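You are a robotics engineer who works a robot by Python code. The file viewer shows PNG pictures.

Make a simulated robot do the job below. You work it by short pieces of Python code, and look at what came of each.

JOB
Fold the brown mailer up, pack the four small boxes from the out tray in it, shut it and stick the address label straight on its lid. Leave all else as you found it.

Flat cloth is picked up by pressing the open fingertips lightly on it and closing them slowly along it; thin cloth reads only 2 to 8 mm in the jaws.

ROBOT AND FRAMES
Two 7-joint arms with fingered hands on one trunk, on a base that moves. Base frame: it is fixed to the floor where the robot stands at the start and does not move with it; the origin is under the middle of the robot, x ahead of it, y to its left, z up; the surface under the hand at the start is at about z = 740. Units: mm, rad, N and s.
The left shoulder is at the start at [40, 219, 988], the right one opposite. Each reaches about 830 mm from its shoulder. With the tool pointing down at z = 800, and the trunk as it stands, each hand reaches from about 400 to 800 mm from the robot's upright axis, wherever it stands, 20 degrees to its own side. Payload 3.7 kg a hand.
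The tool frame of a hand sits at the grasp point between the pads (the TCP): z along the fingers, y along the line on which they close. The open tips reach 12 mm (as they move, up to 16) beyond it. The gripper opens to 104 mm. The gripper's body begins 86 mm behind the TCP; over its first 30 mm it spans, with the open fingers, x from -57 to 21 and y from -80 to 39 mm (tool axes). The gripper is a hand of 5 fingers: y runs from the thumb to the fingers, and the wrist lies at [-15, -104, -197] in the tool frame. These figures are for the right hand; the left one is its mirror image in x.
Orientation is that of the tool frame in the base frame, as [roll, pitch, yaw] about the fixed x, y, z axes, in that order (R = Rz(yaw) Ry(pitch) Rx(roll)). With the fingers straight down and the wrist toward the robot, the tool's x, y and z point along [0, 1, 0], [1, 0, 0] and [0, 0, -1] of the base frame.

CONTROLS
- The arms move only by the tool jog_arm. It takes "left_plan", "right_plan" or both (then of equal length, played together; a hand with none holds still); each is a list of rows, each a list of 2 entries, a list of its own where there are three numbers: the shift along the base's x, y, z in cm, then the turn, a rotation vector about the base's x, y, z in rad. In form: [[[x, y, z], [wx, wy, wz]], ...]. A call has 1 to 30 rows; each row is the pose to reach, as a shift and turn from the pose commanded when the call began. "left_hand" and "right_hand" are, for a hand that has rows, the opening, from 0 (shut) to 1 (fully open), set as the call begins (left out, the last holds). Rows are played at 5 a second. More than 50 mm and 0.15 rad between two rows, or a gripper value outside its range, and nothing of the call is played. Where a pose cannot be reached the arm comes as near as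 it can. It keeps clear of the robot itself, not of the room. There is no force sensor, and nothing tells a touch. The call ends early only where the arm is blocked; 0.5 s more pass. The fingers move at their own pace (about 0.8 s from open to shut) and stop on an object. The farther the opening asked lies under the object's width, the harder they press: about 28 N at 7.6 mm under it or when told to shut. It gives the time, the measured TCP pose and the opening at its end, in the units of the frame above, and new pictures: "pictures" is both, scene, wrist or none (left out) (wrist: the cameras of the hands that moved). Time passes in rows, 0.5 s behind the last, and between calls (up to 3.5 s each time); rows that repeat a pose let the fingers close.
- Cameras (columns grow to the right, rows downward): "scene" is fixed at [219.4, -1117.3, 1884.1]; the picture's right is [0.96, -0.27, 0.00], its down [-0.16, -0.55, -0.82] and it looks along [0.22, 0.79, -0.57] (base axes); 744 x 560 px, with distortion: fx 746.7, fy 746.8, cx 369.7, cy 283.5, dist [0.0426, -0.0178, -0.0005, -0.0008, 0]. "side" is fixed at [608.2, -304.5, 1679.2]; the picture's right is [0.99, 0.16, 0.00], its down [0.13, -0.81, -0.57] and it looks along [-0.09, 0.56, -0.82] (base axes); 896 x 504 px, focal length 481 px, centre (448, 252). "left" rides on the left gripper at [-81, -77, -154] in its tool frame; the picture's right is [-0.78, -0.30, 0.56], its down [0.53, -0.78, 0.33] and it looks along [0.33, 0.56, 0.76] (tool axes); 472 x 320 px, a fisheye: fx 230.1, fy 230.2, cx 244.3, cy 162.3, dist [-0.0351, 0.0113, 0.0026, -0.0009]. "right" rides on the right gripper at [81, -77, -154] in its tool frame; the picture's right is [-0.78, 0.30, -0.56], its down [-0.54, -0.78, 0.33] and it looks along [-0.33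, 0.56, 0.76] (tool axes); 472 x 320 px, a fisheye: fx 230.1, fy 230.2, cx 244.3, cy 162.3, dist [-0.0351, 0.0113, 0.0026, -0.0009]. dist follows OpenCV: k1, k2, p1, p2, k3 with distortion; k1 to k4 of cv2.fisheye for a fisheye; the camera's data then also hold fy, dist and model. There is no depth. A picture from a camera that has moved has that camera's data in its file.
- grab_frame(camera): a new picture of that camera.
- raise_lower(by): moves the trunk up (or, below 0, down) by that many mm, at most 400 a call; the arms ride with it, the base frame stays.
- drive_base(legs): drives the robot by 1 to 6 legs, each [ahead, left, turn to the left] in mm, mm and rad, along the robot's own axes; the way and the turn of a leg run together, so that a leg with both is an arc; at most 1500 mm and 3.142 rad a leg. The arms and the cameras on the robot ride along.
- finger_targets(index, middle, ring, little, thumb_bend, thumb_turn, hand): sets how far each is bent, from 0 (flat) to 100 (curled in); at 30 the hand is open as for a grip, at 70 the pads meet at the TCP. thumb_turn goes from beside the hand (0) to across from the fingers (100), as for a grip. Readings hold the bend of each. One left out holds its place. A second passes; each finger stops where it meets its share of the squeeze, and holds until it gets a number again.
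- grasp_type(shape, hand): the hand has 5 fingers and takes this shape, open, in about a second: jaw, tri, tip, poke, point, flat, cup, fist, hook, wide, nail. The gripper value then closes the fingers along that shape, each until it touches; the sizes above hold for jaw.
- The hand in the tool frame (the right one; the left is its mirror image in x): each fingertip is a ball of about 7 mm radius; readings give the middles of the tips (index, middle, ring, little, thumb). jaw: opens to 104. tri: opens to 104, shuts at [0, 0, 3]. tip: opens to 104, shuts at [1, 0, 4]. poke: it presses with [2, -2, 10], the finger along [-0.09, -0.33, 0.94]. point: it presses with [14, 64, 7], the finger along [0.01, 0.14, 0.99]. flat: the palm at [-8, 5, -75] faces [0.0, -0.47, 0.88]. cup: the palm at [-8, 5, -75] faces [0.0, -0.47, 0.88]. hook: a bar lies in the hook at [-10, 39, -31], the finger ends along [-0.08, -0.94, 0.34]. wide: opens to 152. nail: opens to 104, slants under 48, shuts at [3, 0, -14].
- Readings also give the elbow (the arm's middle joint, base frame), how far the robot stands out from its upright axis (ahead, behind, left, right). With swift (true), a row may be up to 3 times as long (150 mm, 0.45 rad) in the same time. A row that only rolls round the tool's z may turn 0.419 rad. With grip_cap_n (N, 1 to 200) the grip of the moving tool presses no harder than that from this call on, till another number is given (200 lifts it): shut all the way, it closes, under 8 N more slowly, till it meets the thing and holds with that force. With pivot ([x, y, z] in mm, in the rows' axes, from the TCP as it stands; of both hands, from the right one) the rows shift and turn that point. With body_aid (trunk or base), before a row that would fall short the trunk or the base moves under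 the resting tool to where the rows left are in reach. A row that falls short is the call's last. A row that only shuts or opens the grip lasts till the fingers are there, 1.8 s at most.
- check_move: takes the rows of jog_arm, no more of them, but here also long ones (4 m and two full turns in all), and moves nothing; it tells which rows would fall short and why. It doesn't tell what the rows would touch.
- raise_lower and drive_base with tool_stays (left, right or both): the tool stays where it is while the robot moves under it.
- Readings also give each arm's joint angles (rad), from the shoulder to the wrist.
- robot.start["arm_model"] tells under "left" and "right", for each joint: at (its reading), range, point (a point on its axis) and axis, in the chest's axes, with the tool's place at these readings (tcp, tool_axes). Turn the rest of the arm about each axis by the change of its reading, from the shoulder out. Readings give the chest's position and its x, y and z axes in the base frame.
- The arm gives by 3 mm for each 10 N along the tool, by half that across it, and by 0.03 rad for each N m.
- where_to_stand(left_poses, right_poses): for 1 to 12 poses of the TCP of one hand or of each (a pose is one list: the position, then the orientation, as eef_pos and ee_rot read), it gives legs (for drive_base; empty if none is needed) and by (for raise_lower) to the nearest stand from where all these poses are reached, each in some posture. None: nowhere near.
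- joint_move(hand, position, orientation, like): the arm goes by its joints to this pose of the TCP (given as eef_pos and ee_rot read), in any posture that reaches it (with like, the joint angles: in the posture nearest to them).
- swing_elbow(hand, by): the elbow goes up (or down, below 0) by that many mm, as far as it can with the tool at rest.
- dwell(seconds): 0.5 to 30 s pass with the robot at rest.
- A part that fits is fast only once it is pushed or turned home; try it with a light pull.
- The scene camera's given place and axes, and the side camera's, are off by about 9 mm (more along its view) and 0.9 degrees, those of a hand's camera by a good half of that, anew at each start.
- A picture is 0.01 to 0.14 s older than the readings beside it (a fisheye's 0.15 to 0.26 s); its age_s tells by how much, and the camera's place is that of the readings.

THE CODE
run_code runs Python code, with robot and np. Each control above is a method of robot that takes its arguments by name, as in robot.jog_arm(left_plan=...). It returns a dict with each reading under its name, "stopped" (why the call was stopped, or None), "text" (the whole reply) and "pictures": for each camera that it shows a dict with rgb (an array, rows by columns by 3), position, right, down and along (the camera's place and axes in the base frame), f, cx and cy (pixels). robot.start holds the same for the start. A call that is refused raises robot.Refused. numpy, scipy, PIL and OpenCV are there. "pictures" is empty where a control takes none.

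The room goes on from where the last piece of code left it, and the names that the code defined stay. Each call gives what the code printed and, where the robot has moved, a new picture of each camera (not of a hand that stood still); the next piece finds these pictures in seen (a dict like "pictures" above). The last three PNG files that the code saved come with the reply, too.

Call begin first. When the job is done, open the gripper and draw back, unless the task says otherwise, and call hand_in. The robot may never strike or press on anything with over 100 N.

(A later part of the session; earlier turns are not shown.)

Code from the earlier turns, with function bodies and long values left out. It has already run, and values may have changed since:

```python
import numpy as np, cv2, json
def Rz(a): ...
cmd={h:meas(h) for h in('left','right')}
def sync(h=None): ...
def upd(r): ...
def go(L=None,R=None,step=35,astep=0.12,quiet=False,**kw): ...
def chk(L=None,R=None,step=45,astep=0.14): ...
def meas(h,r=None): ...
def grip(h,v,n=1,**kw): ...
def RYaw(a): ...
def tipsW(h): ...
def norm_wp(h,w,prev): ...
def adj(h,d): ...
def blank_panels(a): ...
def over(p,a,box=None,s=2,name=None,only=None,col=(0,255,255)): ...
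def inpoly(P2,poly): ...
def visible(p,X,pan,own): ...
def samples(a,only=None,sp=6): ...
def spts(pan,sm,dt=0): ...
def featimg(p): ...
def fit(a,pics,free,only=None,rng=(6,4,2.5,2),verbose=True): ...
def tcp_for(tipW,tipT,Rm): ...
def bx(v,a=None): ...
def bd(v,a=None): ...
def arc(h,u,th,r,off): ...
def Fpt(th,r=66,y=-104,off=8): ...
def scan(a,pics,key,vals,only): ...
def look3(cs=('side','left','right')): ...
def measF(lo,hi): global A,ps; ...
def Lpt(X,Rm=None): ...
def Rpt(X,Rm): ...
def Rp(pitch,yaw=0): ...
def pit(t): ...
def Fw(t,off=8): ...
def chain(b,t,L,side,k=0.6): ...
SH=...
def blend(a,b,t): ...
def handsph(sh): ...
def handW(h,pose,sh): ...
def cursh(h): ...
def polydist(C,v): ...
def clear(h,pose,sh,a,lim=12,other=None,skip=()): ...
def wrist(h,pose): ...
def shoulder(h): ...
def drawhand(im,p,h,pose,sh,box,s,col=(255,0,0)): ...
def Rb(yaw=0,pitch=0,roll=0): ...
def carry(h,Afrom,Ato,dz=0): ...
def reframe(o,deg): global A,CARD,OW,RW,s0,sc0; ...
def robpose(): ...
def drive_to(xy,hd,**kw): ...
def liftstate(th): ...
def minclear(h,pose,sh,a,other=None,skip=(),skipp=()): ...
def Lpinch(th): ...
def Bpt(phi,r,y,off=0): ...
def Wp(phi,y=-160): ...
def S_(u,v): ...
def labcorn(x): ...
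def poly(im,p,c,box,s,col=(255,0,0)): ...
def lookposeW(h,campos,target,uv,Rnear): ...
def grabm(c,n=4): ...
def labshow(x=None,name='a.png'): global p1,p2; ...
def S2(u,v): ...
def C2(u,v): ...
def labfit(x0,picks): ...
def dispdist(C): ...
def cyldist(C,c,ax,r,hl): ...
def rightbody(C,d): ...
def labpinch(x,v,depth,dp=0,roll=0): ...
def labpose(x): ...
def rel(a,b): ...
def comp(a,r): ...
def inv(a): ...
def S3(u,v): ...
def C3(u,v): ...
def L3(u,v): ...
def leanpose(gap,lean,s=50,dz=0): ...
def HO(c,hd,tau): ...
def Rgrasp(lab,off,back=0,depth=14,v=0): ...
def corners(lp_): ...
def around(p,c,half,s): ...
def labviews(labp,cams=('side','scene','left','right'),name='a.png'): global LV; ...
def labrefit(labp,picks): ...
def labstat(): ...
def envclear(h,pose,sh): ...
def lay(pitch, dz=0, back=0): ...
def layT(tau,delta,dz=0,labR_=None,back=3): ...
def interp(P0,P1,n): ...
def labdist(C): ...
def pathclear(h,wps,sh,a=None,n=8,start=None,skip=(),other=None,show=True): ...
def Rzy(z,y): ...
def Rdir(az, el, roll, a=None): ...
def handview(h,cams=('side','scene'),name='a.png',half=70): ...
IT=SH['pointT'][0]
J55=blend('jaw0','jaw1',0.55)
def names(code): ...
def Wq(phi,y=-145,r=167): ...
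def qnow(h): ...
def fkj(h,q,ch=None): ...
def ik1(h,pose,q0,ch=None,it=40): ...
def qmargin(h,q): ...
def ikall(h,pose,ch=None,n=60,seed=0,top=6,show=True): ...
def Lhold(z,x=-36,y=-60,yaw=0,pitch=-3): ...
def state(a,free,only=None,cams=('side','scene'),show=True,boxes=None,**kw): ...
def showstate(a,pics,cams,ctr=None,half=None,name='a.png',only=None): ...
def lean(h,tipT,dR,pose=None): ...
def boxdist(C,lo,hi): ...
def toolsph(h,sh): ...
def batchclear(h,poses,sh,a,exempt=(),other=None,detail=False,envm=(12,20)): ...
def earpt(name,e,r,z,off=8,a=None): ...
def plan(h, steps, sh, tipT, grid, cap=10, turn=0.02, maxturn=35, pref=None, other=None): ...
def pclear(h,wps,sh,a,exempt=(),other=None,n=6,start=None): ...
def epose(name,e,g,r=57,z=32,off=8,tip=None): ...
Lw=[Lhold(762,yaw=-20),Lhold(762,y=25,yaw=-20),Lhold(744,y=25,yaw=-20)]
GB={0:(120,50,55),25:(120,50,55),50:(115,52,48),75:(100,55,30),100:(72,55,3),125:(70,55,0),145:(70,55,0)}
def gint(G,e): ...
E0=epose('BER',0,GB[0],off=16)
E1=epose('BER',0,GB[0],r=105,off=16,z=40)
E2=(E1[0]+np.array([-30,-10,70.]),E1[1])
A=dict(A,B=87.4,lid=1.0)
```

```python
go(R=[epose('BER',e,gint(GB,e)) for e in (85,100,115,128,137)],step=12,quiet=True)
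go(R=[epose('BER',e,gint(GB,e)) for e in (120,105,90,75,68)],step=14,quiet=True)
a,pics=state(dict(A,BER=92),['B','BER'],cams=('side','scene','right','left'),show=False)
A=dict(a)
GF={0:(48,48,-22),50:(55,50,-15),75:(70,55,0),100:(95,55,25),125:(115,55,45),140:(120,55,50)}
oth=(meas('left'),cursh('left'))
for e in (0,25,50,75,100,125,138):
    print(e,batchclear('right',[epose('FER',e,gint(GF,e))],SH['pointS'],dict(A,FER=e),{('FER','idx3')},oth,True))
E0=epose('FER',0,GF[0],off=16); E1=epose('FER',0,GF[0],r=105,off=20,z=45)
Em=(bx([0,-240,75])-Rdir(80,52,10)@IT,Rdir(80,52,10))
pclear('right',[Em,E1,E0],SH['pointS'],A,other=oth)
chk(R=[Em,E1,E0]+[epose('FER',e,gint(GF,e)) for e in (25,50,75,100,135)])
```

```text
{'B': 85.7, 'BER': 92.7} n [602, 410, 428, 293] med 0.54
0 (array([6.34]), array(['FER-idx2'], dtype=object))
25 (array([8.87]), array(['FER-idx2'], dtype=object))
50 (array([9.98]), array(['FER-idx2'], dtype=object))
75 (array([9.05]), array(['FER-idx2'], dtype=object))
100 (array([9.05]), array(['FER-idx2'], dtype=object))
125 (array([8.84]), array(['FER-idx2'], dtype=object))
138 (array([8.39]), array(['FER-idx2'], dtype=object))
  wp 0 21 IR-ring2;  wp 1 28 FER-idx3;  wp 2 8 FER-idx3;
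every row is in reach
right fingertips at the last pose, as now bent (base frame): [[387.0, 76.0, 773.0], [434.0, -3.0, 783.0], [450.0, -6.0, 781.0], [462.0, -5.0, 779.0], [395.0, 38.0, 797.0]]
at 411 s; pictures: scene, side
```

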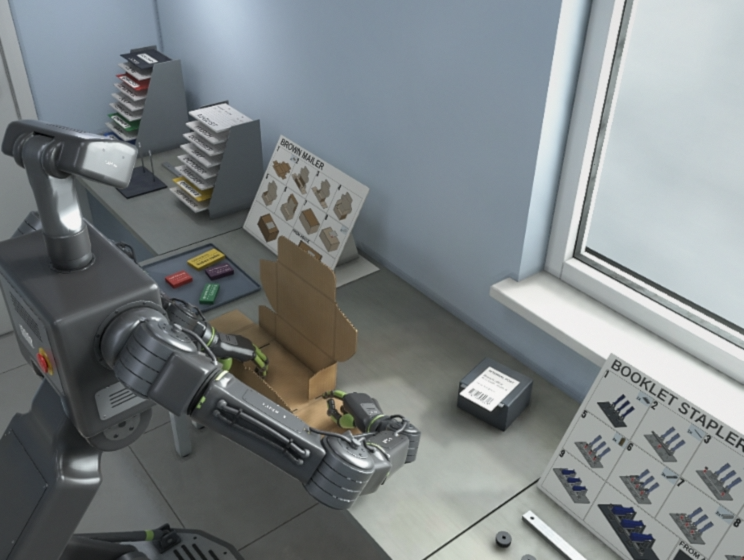

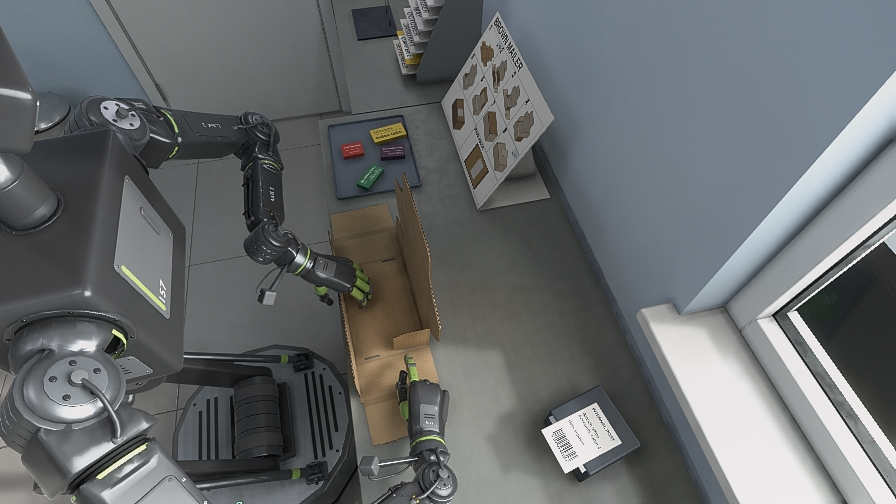

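```python
go(R=[Em,E1],quiet=True)
go(R=[E0],step=15,quiet=True)
go(R=[epose('FER',e,gint(GF,e)) for e in (0,12,25,37,50,62,75,87,100,112,123,135)],step=10)
a,pics=state(dict(A,FER=134),['F','FER'],cams=('side','scene','right','left'),show=False)
go(R=[epose('FER',e,gint(GF,e)) for e in (120,105,90,75,68)],step=14,quiet=True)
a,pics=state(dict(A,FER=90),['F','B','FER','BER'],cams=('side','scene','right','left'))
```

```text
right pos [ -44.25 -141.49  742.6 ] err [-1.32 -0.24 -0.03] rerr [-0.01 -0.28 -0.32] w 30.4 q [1.07, 0.94, -1.86, 1.61, -0.24, 0.61, 1.54] elb [-165. -495. 1043.]
{'F': 89.8, 'FER': 133.6} n [568, 351, 357, 257] med 0.67
{'F': 88.6, 'B': 86.1, 'FER': 90.1, 'BER': 93.4} n [564, 574, 446, 311] med 0.59
at 421 s; pictures: scene, right, side, a.png
```

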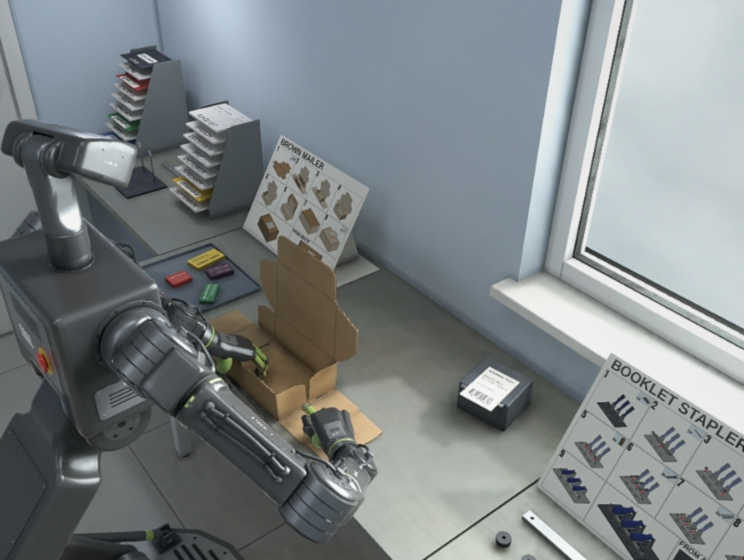

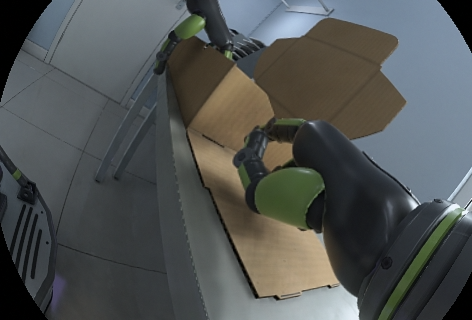

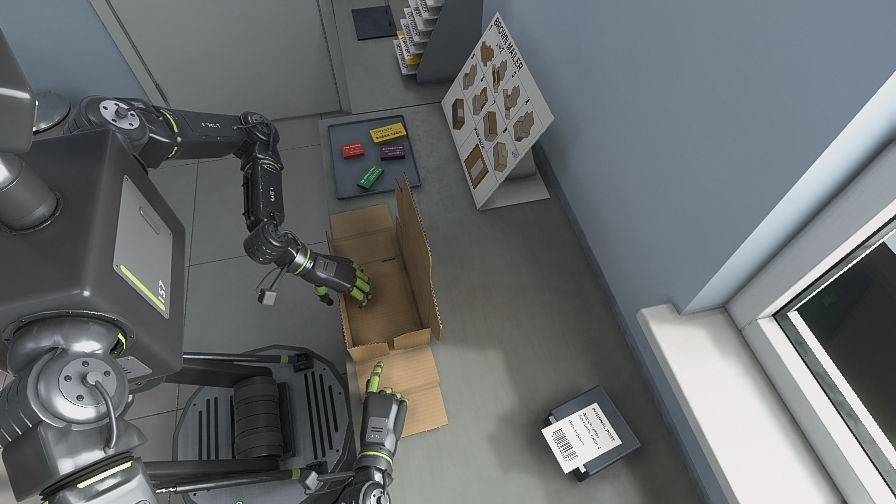

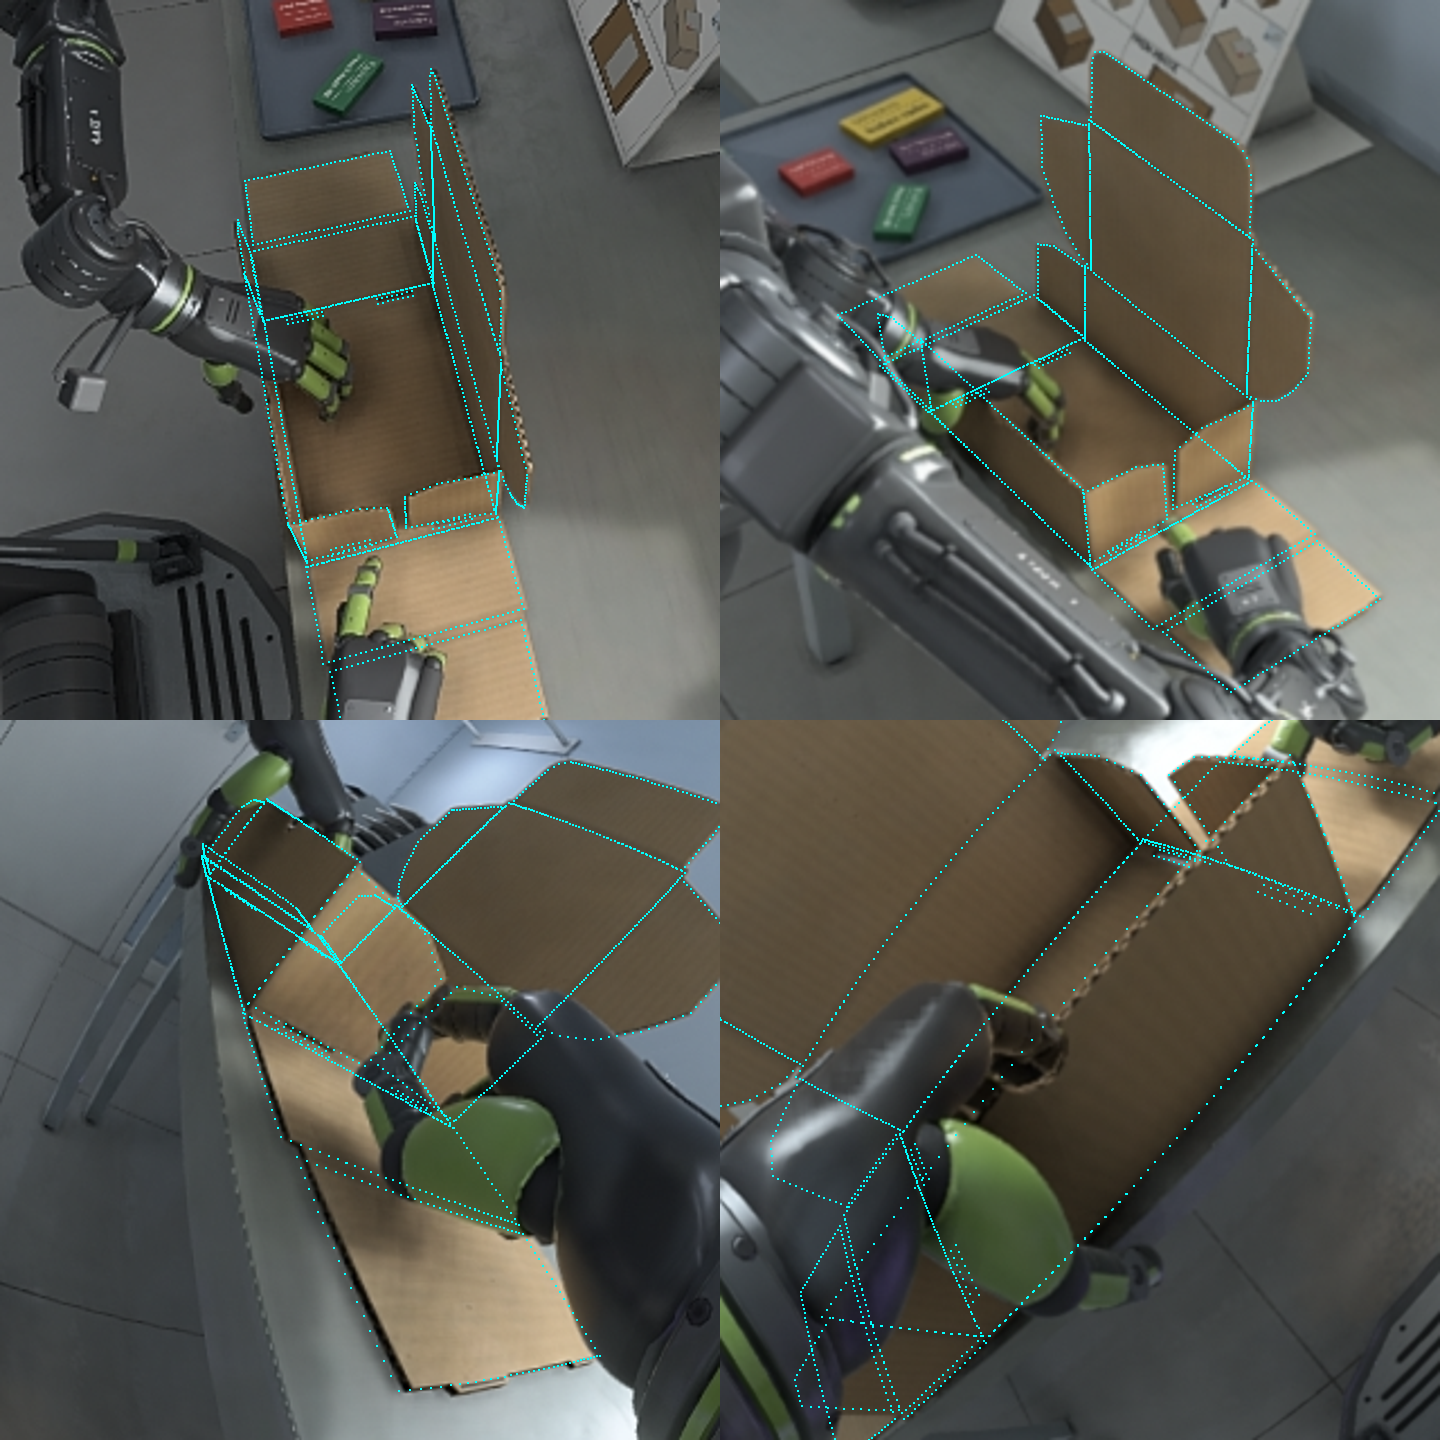

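```python
A=dict(a,F=89.5)
Pm=(bx([-20,-270,170])-Rdir(60,45,0)@IT,Rdir(60,45,0))
pclear('right',[Pm],SH['pointS'],A,other=oth)
go(R=[Pm],quiet=True)
go(L=[Lhold(776,y=25,yaw=-20)],step=12,quiet=True)
upd(robot.drive_base(legs=[[-50,0,0]],tool_stays='left')); sync('left'); sync('right')
print(robpose(),meas('left')[0],Lhold(776,y=25,yaw=-20)[0])
print((tipsW('left')-bx([0,0,0]))@Rz(A['yaw']))
Lw=[Lhold(776,y=5,yaw=-20),Lhold(776,x=-60,y=5,yaw=-20)]
pclear('left',Lw,cursh('left'),A)
chk(L=Lw+[Lhold(776,x=-100,y=5,yaw=-20)])
```

```text
wp 0 39 IR-mid2;
(array([-458.26,  -44.72]), np.float64(3.1101429857562373)) [-77.51  18.48 777.6 ] [-80.75  19.59 778.13]
[[ -38.33    7.61   35.58]
 [ -32.86   23.07   34.15]
 [ -28.07   38.68   37.59]
 [ -21.57   51.86   50.69]
 [-104.83   38.5    31.36]]
  wp 0 13 F-th1;  wp 1 3 F-idx3;
every row is in reach
left fingertips at the last pose, as now bent (base frame): [[291.0, 109.0, 777.0], [289.0, 125.0, 776.0], [288.0, 141.0, 779.0], [288.0, 156.0, 793.0], [217.0, 108.0, 774.0]]
at 426 s; pictures: scene, right, left, side
```

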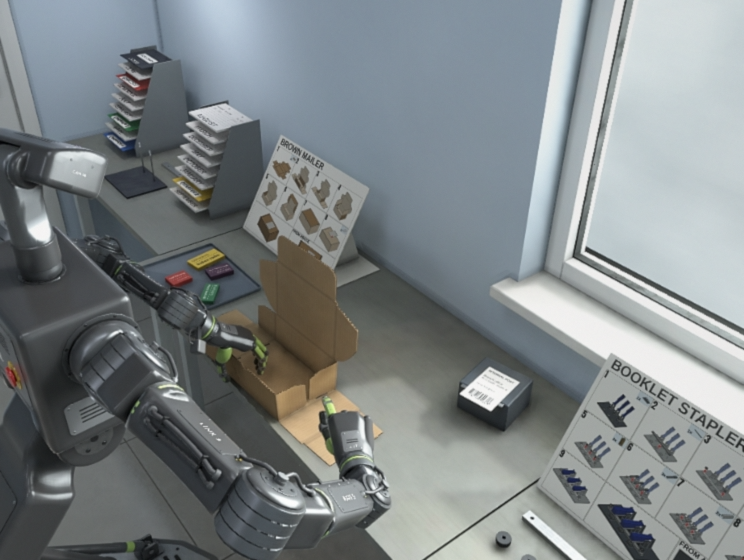

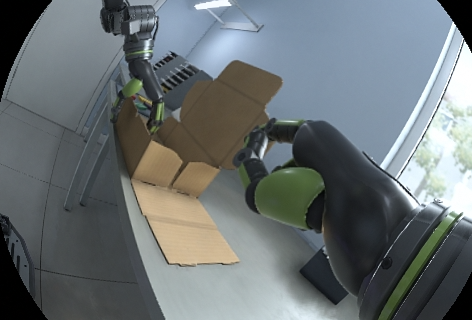

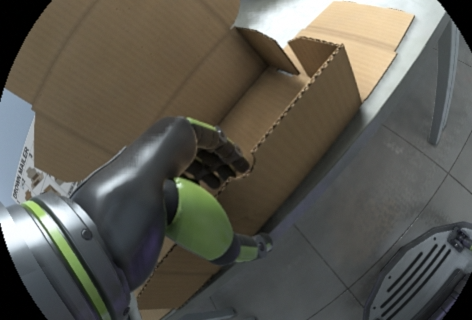

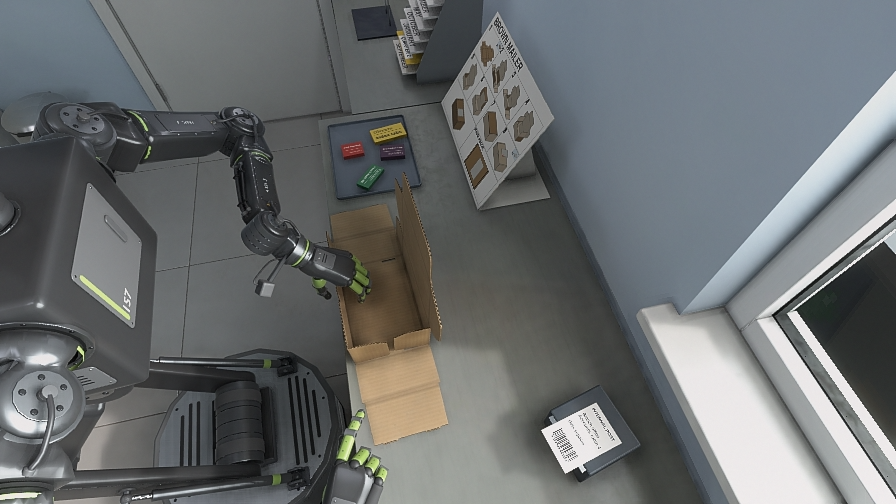

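```python
go(L=Lw,step=15,quiet=True)
go(L=[Lhold(776,x=-103,y=5,yaw=-20)],step=5)
go(L=[Lhold(776,x=-80,y=5,yaw=-20)],step=12,quiet=True)
A,pics=state(dict(A,x=A['x']-38,y=A['y']-2,yaw=2.0),['x','y','yaw','F','B'],cams=('side','scene','right','left'))
print(A)
for y_ in (-280,-180,180,280): print(y_,'overhang',-94-bx([-75,y_,0])[0])
```

```text
left pos [-148.75   -3.86  778.7 ] err [-2.02 -0.29  0.57] rerr [-0.11 -0.34 -0.17] w 55.8 q [0.73, 0.58, -1.54, 2.34, 0.08, -1.54, 1.29] elb [-252.  335.  937.]
{'x': -45.3, 'y': -7.2, 'yaw': 1.9, 'F': 84.4, 'B': 85.2} n [630, 567, 619, 383] med 0.49
{'x': np.float64(-45.30264997549881), 'y': np.float64(-7.18064138076227), 'yaw': np.float64(1.8753536424252437), 'F': np.float64(84.41921475129116), 'B': np.float64(85.24228257495923), 'lid': 1.0, 'WR': 0, 'BER': np.float64(93.44274996411036), 'FER': np.float64(90.11396030228903)}
-280 overhang 17.099408401058284
-180 overhang 20.371933575174452
180 overhang 32.153024201992665
280 overhang 35.42554937610885
at 430 s; pictures: scene, left, side, a.png
```

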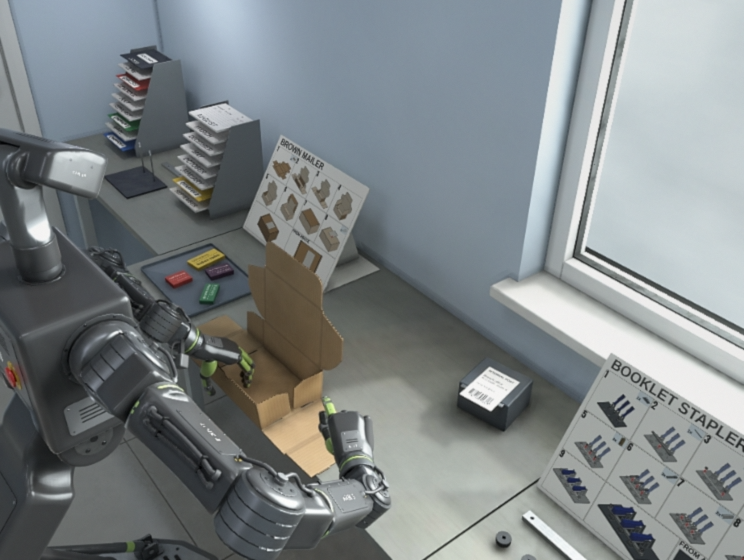

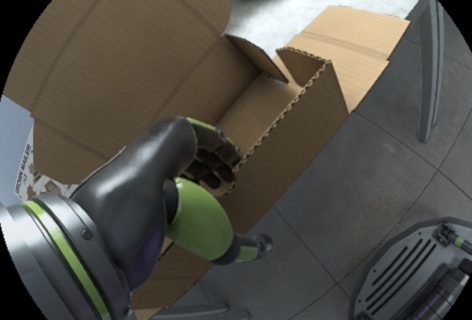

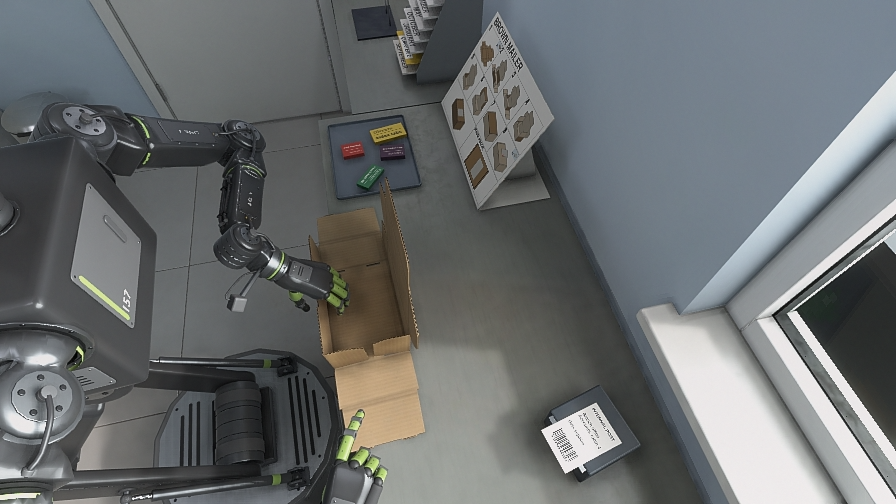

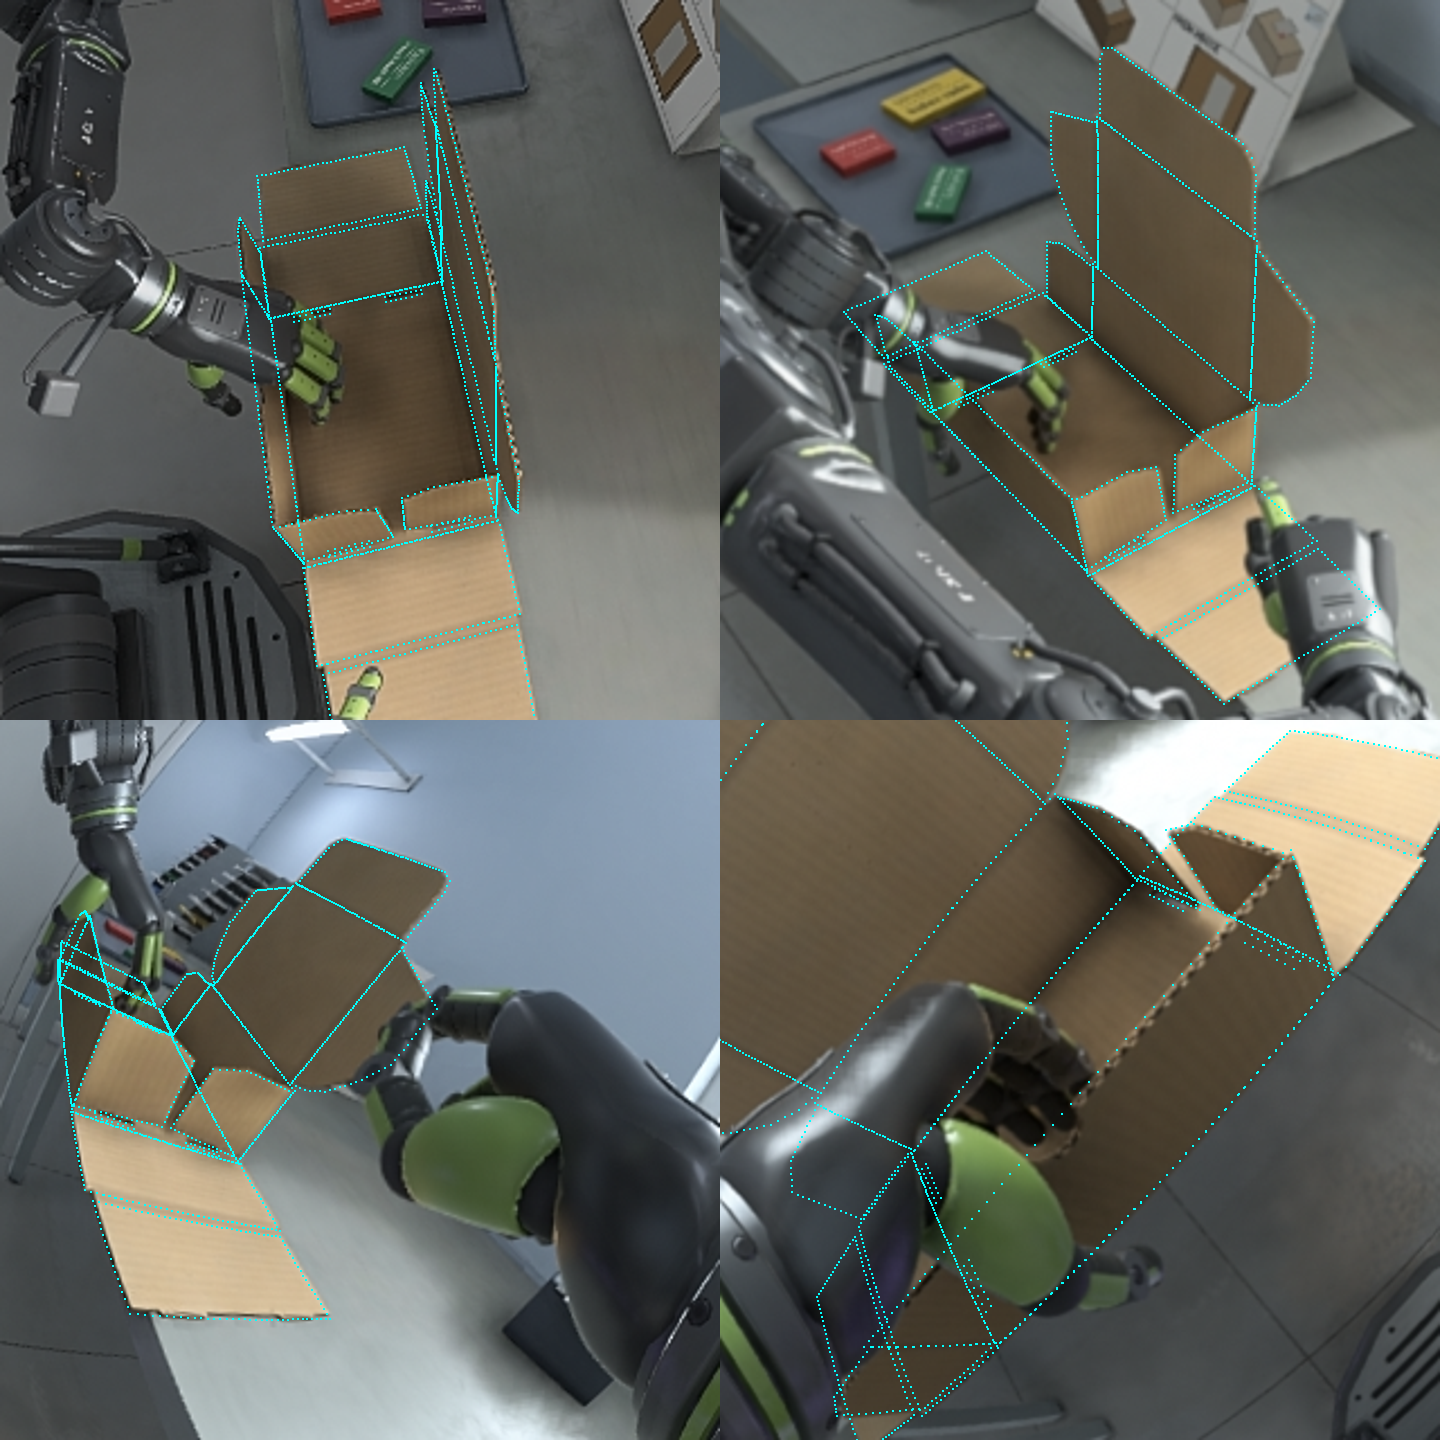

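```python
def Jaw(o): return blend('jaw0','jaw1',o)
def hold(h,z,x,y,o,yaw=20,pitch=-3):
    sg=1 if h=='right' else -1
    t=bx([x,y,0]); t[2]=z; R_=Rb(sg*yaw,pitch,0); m=Jaw(o)[1]*[sg,1,1]
    return (tcp_for(t,m,R_),R_)
for o in (0.7,0.85,1.0):
    for x_ in (-25,-15,-5):
        print(o,x_,clear('left',hold('left',749,x_,40,o),Jaw(o),dict(A,F=90),lim=20))
def Spt(side,S_,r,x,off=8.2,a=None):
    sy=-1 if side=='R' else 1
    d=np.array([0,sy*np.cos(np.radians(S_)),np.sin(np.radians(S_))]); n=np.array([0,sy*np.sin(np.radians(S_)),-np.cos(np.radians(S_))])
    return bx(np.array([x,sy*118.3,0.6])+r*d+off*n,a)
LH3=hold('left',749,-15,40,0.85)
grid=[(az,el,ro) for az in range(0,106,15) for el in (-15,0,12,25,37,50) for ro in (-30,0,30,60,90)]
st=[(Spt('R',S_,64,x_),dict(A,SR=max(S_,0)),{('SR','idx3')}) for S_,x_ in ((-3,-66),(12,-66),(30,-60),(50,-55),(70,-50),(88,-50))]
ps_=plan('right',st,SH['pointS'],IT,grid,other=(LH3,Jaw(.85)),cap=7)
```

```text
0.7 -25 ['base-mid3 -0', 'F-palm 7', 'table-th3 -1']
0.7 -15 ['base-mid3 -0', 'F-th1 1', 'table-th3 -1']
0.7 -5 ['base-mid3 -0', 'F-th1 -9', 'table-th3 -1']
0.85 -25 ['base-mid3 -0', 'F-palm 4', 'table-th3 -2']
0.85 -15 ['base-mid3 -0', 'F-palm 7', 'table-th3 -2']
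0.85 -5 ['base-mid3 -0', 'F-th1 0', 'table-th3 -2']
1.0 -25 ['base-mid3 -0', 'F-palm -0', 'table-th3 -3']
1.0 -15 ['base-mid3 -0', 'F-palm 4', 'table-th3 -3']
1.0 -5 ['base-mid3 -0', 'F-palm 9', 'table-th3 -3']
(60, -15, 90) clear 4 table-idx3 reach 498
(60, -15, 90) clear 6 table-idx3 reach 481
(60, -15, 90) clear 8 PR-idx3 reach 462
(60, -15, 90) clear 9 PR-idx3 reach 445
(60, -15, 90) clear 9 PR-idx3 reach 433
(60, -15, 90) clear 6 FER-idx3 reach 428
at 430 s; pictures: none, as the robot has not moved
```

```python
for g in ((60,0,75),(50,10,60),(40,10,45),(30,15,30),(60,10,75),(45,20,45),(30,25,20),(60,20,60)):
    R_=Rdir(*g); out=[]
    for t,a_,ex in st:
        b,w=batchclear('right',[(t-R_@IT,R_)],SH['pointS'],a_,ex|{('PR','idx3')},(LH3,Jaw(.85)),True); out.append('%.0f %s'%(b[0],w[0]))
    P_=(st[0][0]-R_@IT,R_)
    sol=ikall('right',P_,n=25,show=False)
    print(g,out,wrist('right',P_).round(),round(sol[0][0],2) if sol else None)
```

```text
(60, 0, 75) ['4 SR-idx2', '3 SR-idx2', '7 SR-idx2', '11 SR-idx2', '13 SR-idx2', '6 FER-idx3'] [-333. -292.  659.] 0.91
(50, 10, 60) ['1 SR-idx2', '0 SR-idx2', '4 SR-idx2', '8 SR-idx2', '10 SR-idx2', '6 FER-idx3'] [-338. -278.  657.] 0.86
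(40, 10, 45) ['1 SR-idx2', '0 SR-idx2', '3 SR-idx2', '6 SR-idx2', '8 SR-idx2', '6 FER-idx3'] [-332. -264.  628.] 0.81
(30, 15, 30) ['0 SR-idx2', '-2 SR-idx2', '1 SR-idx2', '4 SR-idx2', '6 SR-idx2', '6 FER-idx3'] [-332. -264.  627.] 0.79
(60, 10, 75) ['1 SR-idx2', '1 SR-idx2', '5 SR-idx2', '9 SR-idx2', '11 torso-cam', '-4 torso-cam'] [-338. -300.  694.] 0.97
(45, 20, 45) ['-2 SR-idx2', '-3 SR-idx2', '1 SR-idx2', '5 SR-idx2', '8 SR-idx2', '6 FER-idx3'] [-335. -294.  667.] 0.9
(30, 25, 20) ['-3 SR-idx2', '-4 SR-idx2', '-2 SR-idx2', '2 SR-idx2', '5 SR-idx2', '6 FER-idx3'] [-332. -297.  662.] 0.85
(60, 20, 60) ['-3 SR-idx2', '-2 SR-idx2', '2 SR-idx2', '7 SR-idx2', '10 SR-idx2', '6 FER-idx3'] [-324. -326.  695.] 1.03
at 430 s; pictures: none, as the robot has not moved
```

```python
Lw=[hold('left',775,-32,40,0.85),hold('left',770,-15,40,0.85),hold('left',752,-15,40,0.85)]
pclear('left',Lw,Jaw(.85),A)
grip('left',0.85,2)
go(L=Lw,step=14,quiet=True)
go(L=[hold('left',742,-15,40,0.85)],step=4)
GS=Rdir(50,13,55)
def Sp(S_,x,r=64,R_=None,side='R'):
    R_=GS if R_ is None else R_
    return (Spt(side,S_,r,x)-R_@(IT*[1 if side=='R' else -1,1,1]),R_)
oth=(meas('left'),cursh('left'))
Rw=[(bx([-100,-215,110])-GS@IT,GS),(bx([-108,-200,-20])-GS@IT,GS),Sp(-9,-66)]
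pclear('right',Rw,SH['pointS'],A,other=oth)
chk(R=Rw+[Sp(12,-66),Sp(50,-55),Sp(88,-50)])
```

```text
wp 0 21 F-th1;  wp 1 8 F-th1;  wp 2 2 base-mid3;
left pos [-113.44   36.31  748.8 ] err [ 0.37 -1.51  5.49] rerr [-0.18 -1.28  0.22] w 87.2 q [0.73, 0.72, -1.52, 2.24, 0.08, -1.28, 1.24] elb [-272.  380.  959.]
  wp 0 38 torso-cam;  wp 1 21 SR-idx3;  wp 2 4 table-idx3;
every row is in reach
right fingertips at the last pose, as now bent (base frame): [[355.0, 7.0, 805.0], [294.0, -47.0, 760.0], [297.0, -58.0, 748.0], [302.0, -65.0, 739.0], [318.0, -20.0, 807.0]]
at 434 s; pictures: scene, left, side
```

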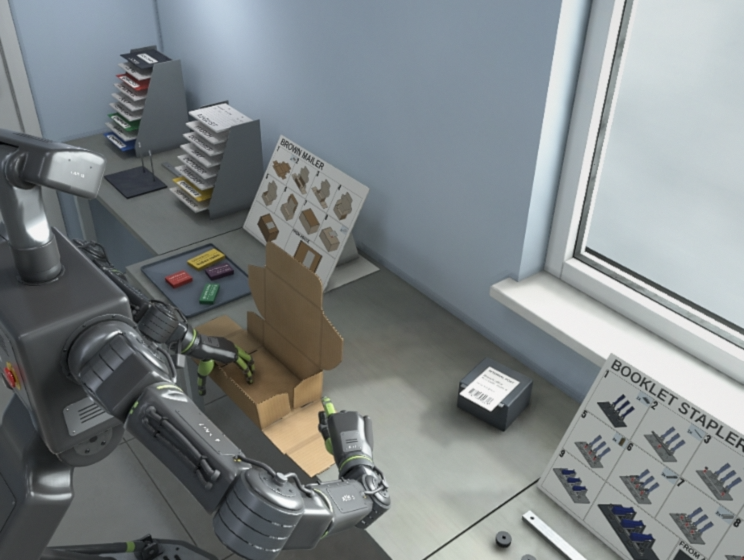

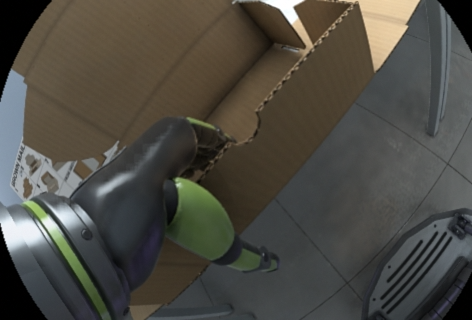

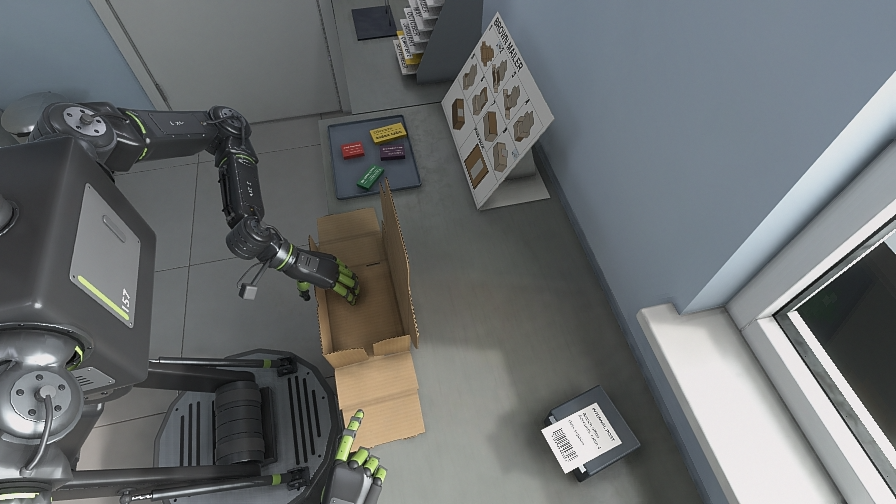

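```python
go(L=[cmd['left'][0]+np.array([0,0,-1.5])],quiet=True)
go(R=Rw[:2],step=30)
sync('right')
go(R=Rw[2:],step=10)
go(R=[Sp(0,-66),Sp(8,-66),Sp(16,-64),Sp(30,-58)],step=6)
a,pics=state(dict(A,SR=30),['F','SR'],cams=('side','scene','right','left'))
```

```text
right pos [-187.09 -194.22  674.4 ] err [-0.16 -2.04 -0.03] rerr [ 0.1  -0.16 -0.02] w 30.3 q [0.02, 0.74, -1.52, 1.36, 1.2, 1.45, 0.39] elb [-390. -468.  898.]
right pos [-145.39 -171.    678.3 ] err [0.21 0.04 1.38] rerr [-0.08 -0.11 -0.01] w 30.3 q [0.08, 0.71, -1.48, 1.37, 1.23, 1.35, 0.36] elb [-371. -451.  891.]
right pos [-138.47 -166.47  720.6 ] err [-0.8   1.91  0.67] rerr [ 0.05  0.01 -0.02] w 30.4 q [0.1, 0.8, -1.47, 1.59, 1.29, 1.29, 0.25] elb [-367. -477.  910.]
{'F': 87.2, 'SR': 27.4} n [480, 556, 382, 164] med 0.61
at 442 s; pictures: scene, right, side, a.png
```

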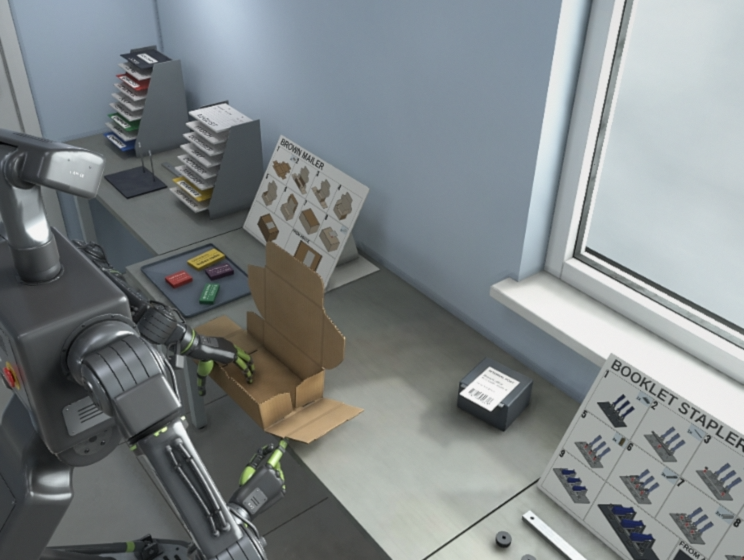

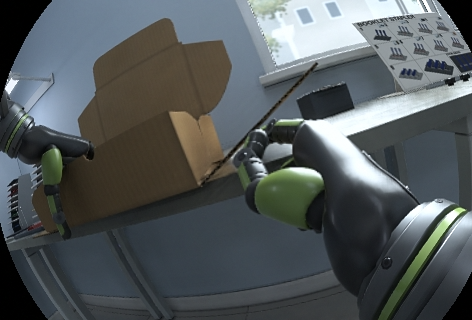

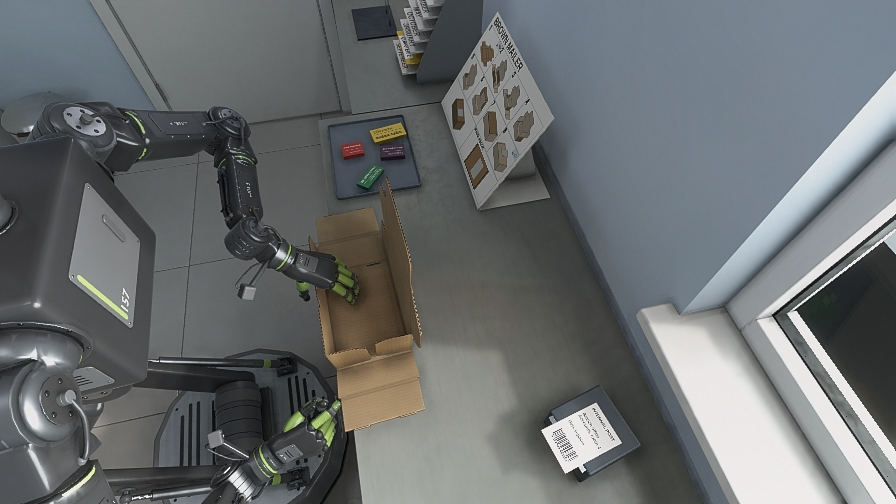

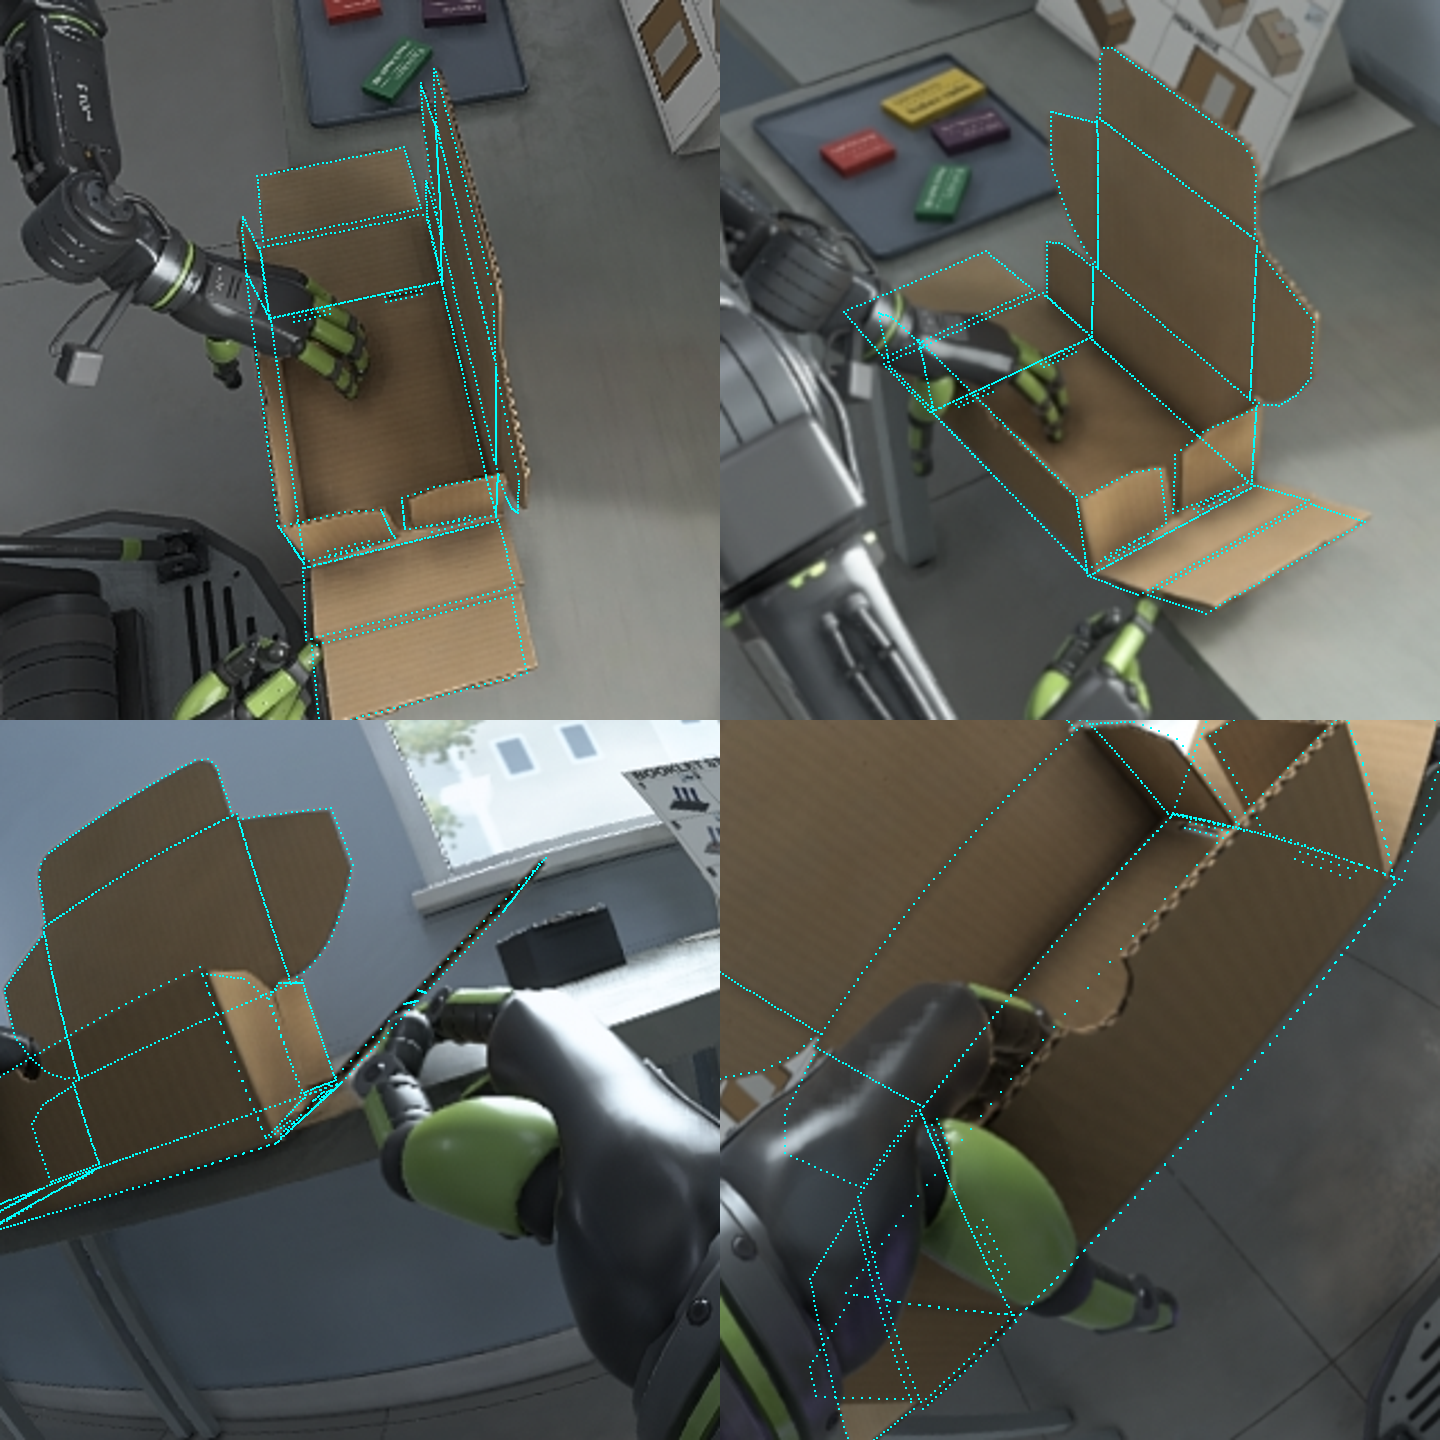

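```python
a=fit(dict(a,yaw=a['yaw']+1.2,x=a['x']+1,SR=30,F=85),pics,['x','y','yaw','F','B','SR'])
A=dict(a)
xf=((tipsW('right')[0]-bx([0,0,0]))@Rz(A['yaw']))
print('finger in box',xf)
go(R=[Sp(S_,xf[0]) for S_ in (40,50,60,70,80,86)],step=7)
a,pics=state(dict(A,SR=85),['x','y','yaw','F','B','SR'],cams=('side','scene','right','left'))
```

```text
{'x': -42.4, 'y': -7.6, 'yaw': 2.8, 'F': 84.7, 'B': 85.3, 'SR': 27.5} n [676, 630, 431, 281] med 0.49
finger in box [ -64.4  -174.26   22.73]
right pos [-140.49 -121.19  758.9 ] err [0.03 1.97 0.6 ] rerr [ 0.05  0.01 -0.02] w 30.7 q [0.08, 0.78, -1.44, 1.77, 1.34, 1.22, 0.06] elb [-371. -477.  908.]
{'x': -41.7, 'y': -8.4, 'yaw': 2.8, 'F': 84.2, 'B': 85.7, 'SR': 84.3} n [527, 509, 315, 260] med 0.31
at 445 s; pictures: scene, right, side, a.png
```

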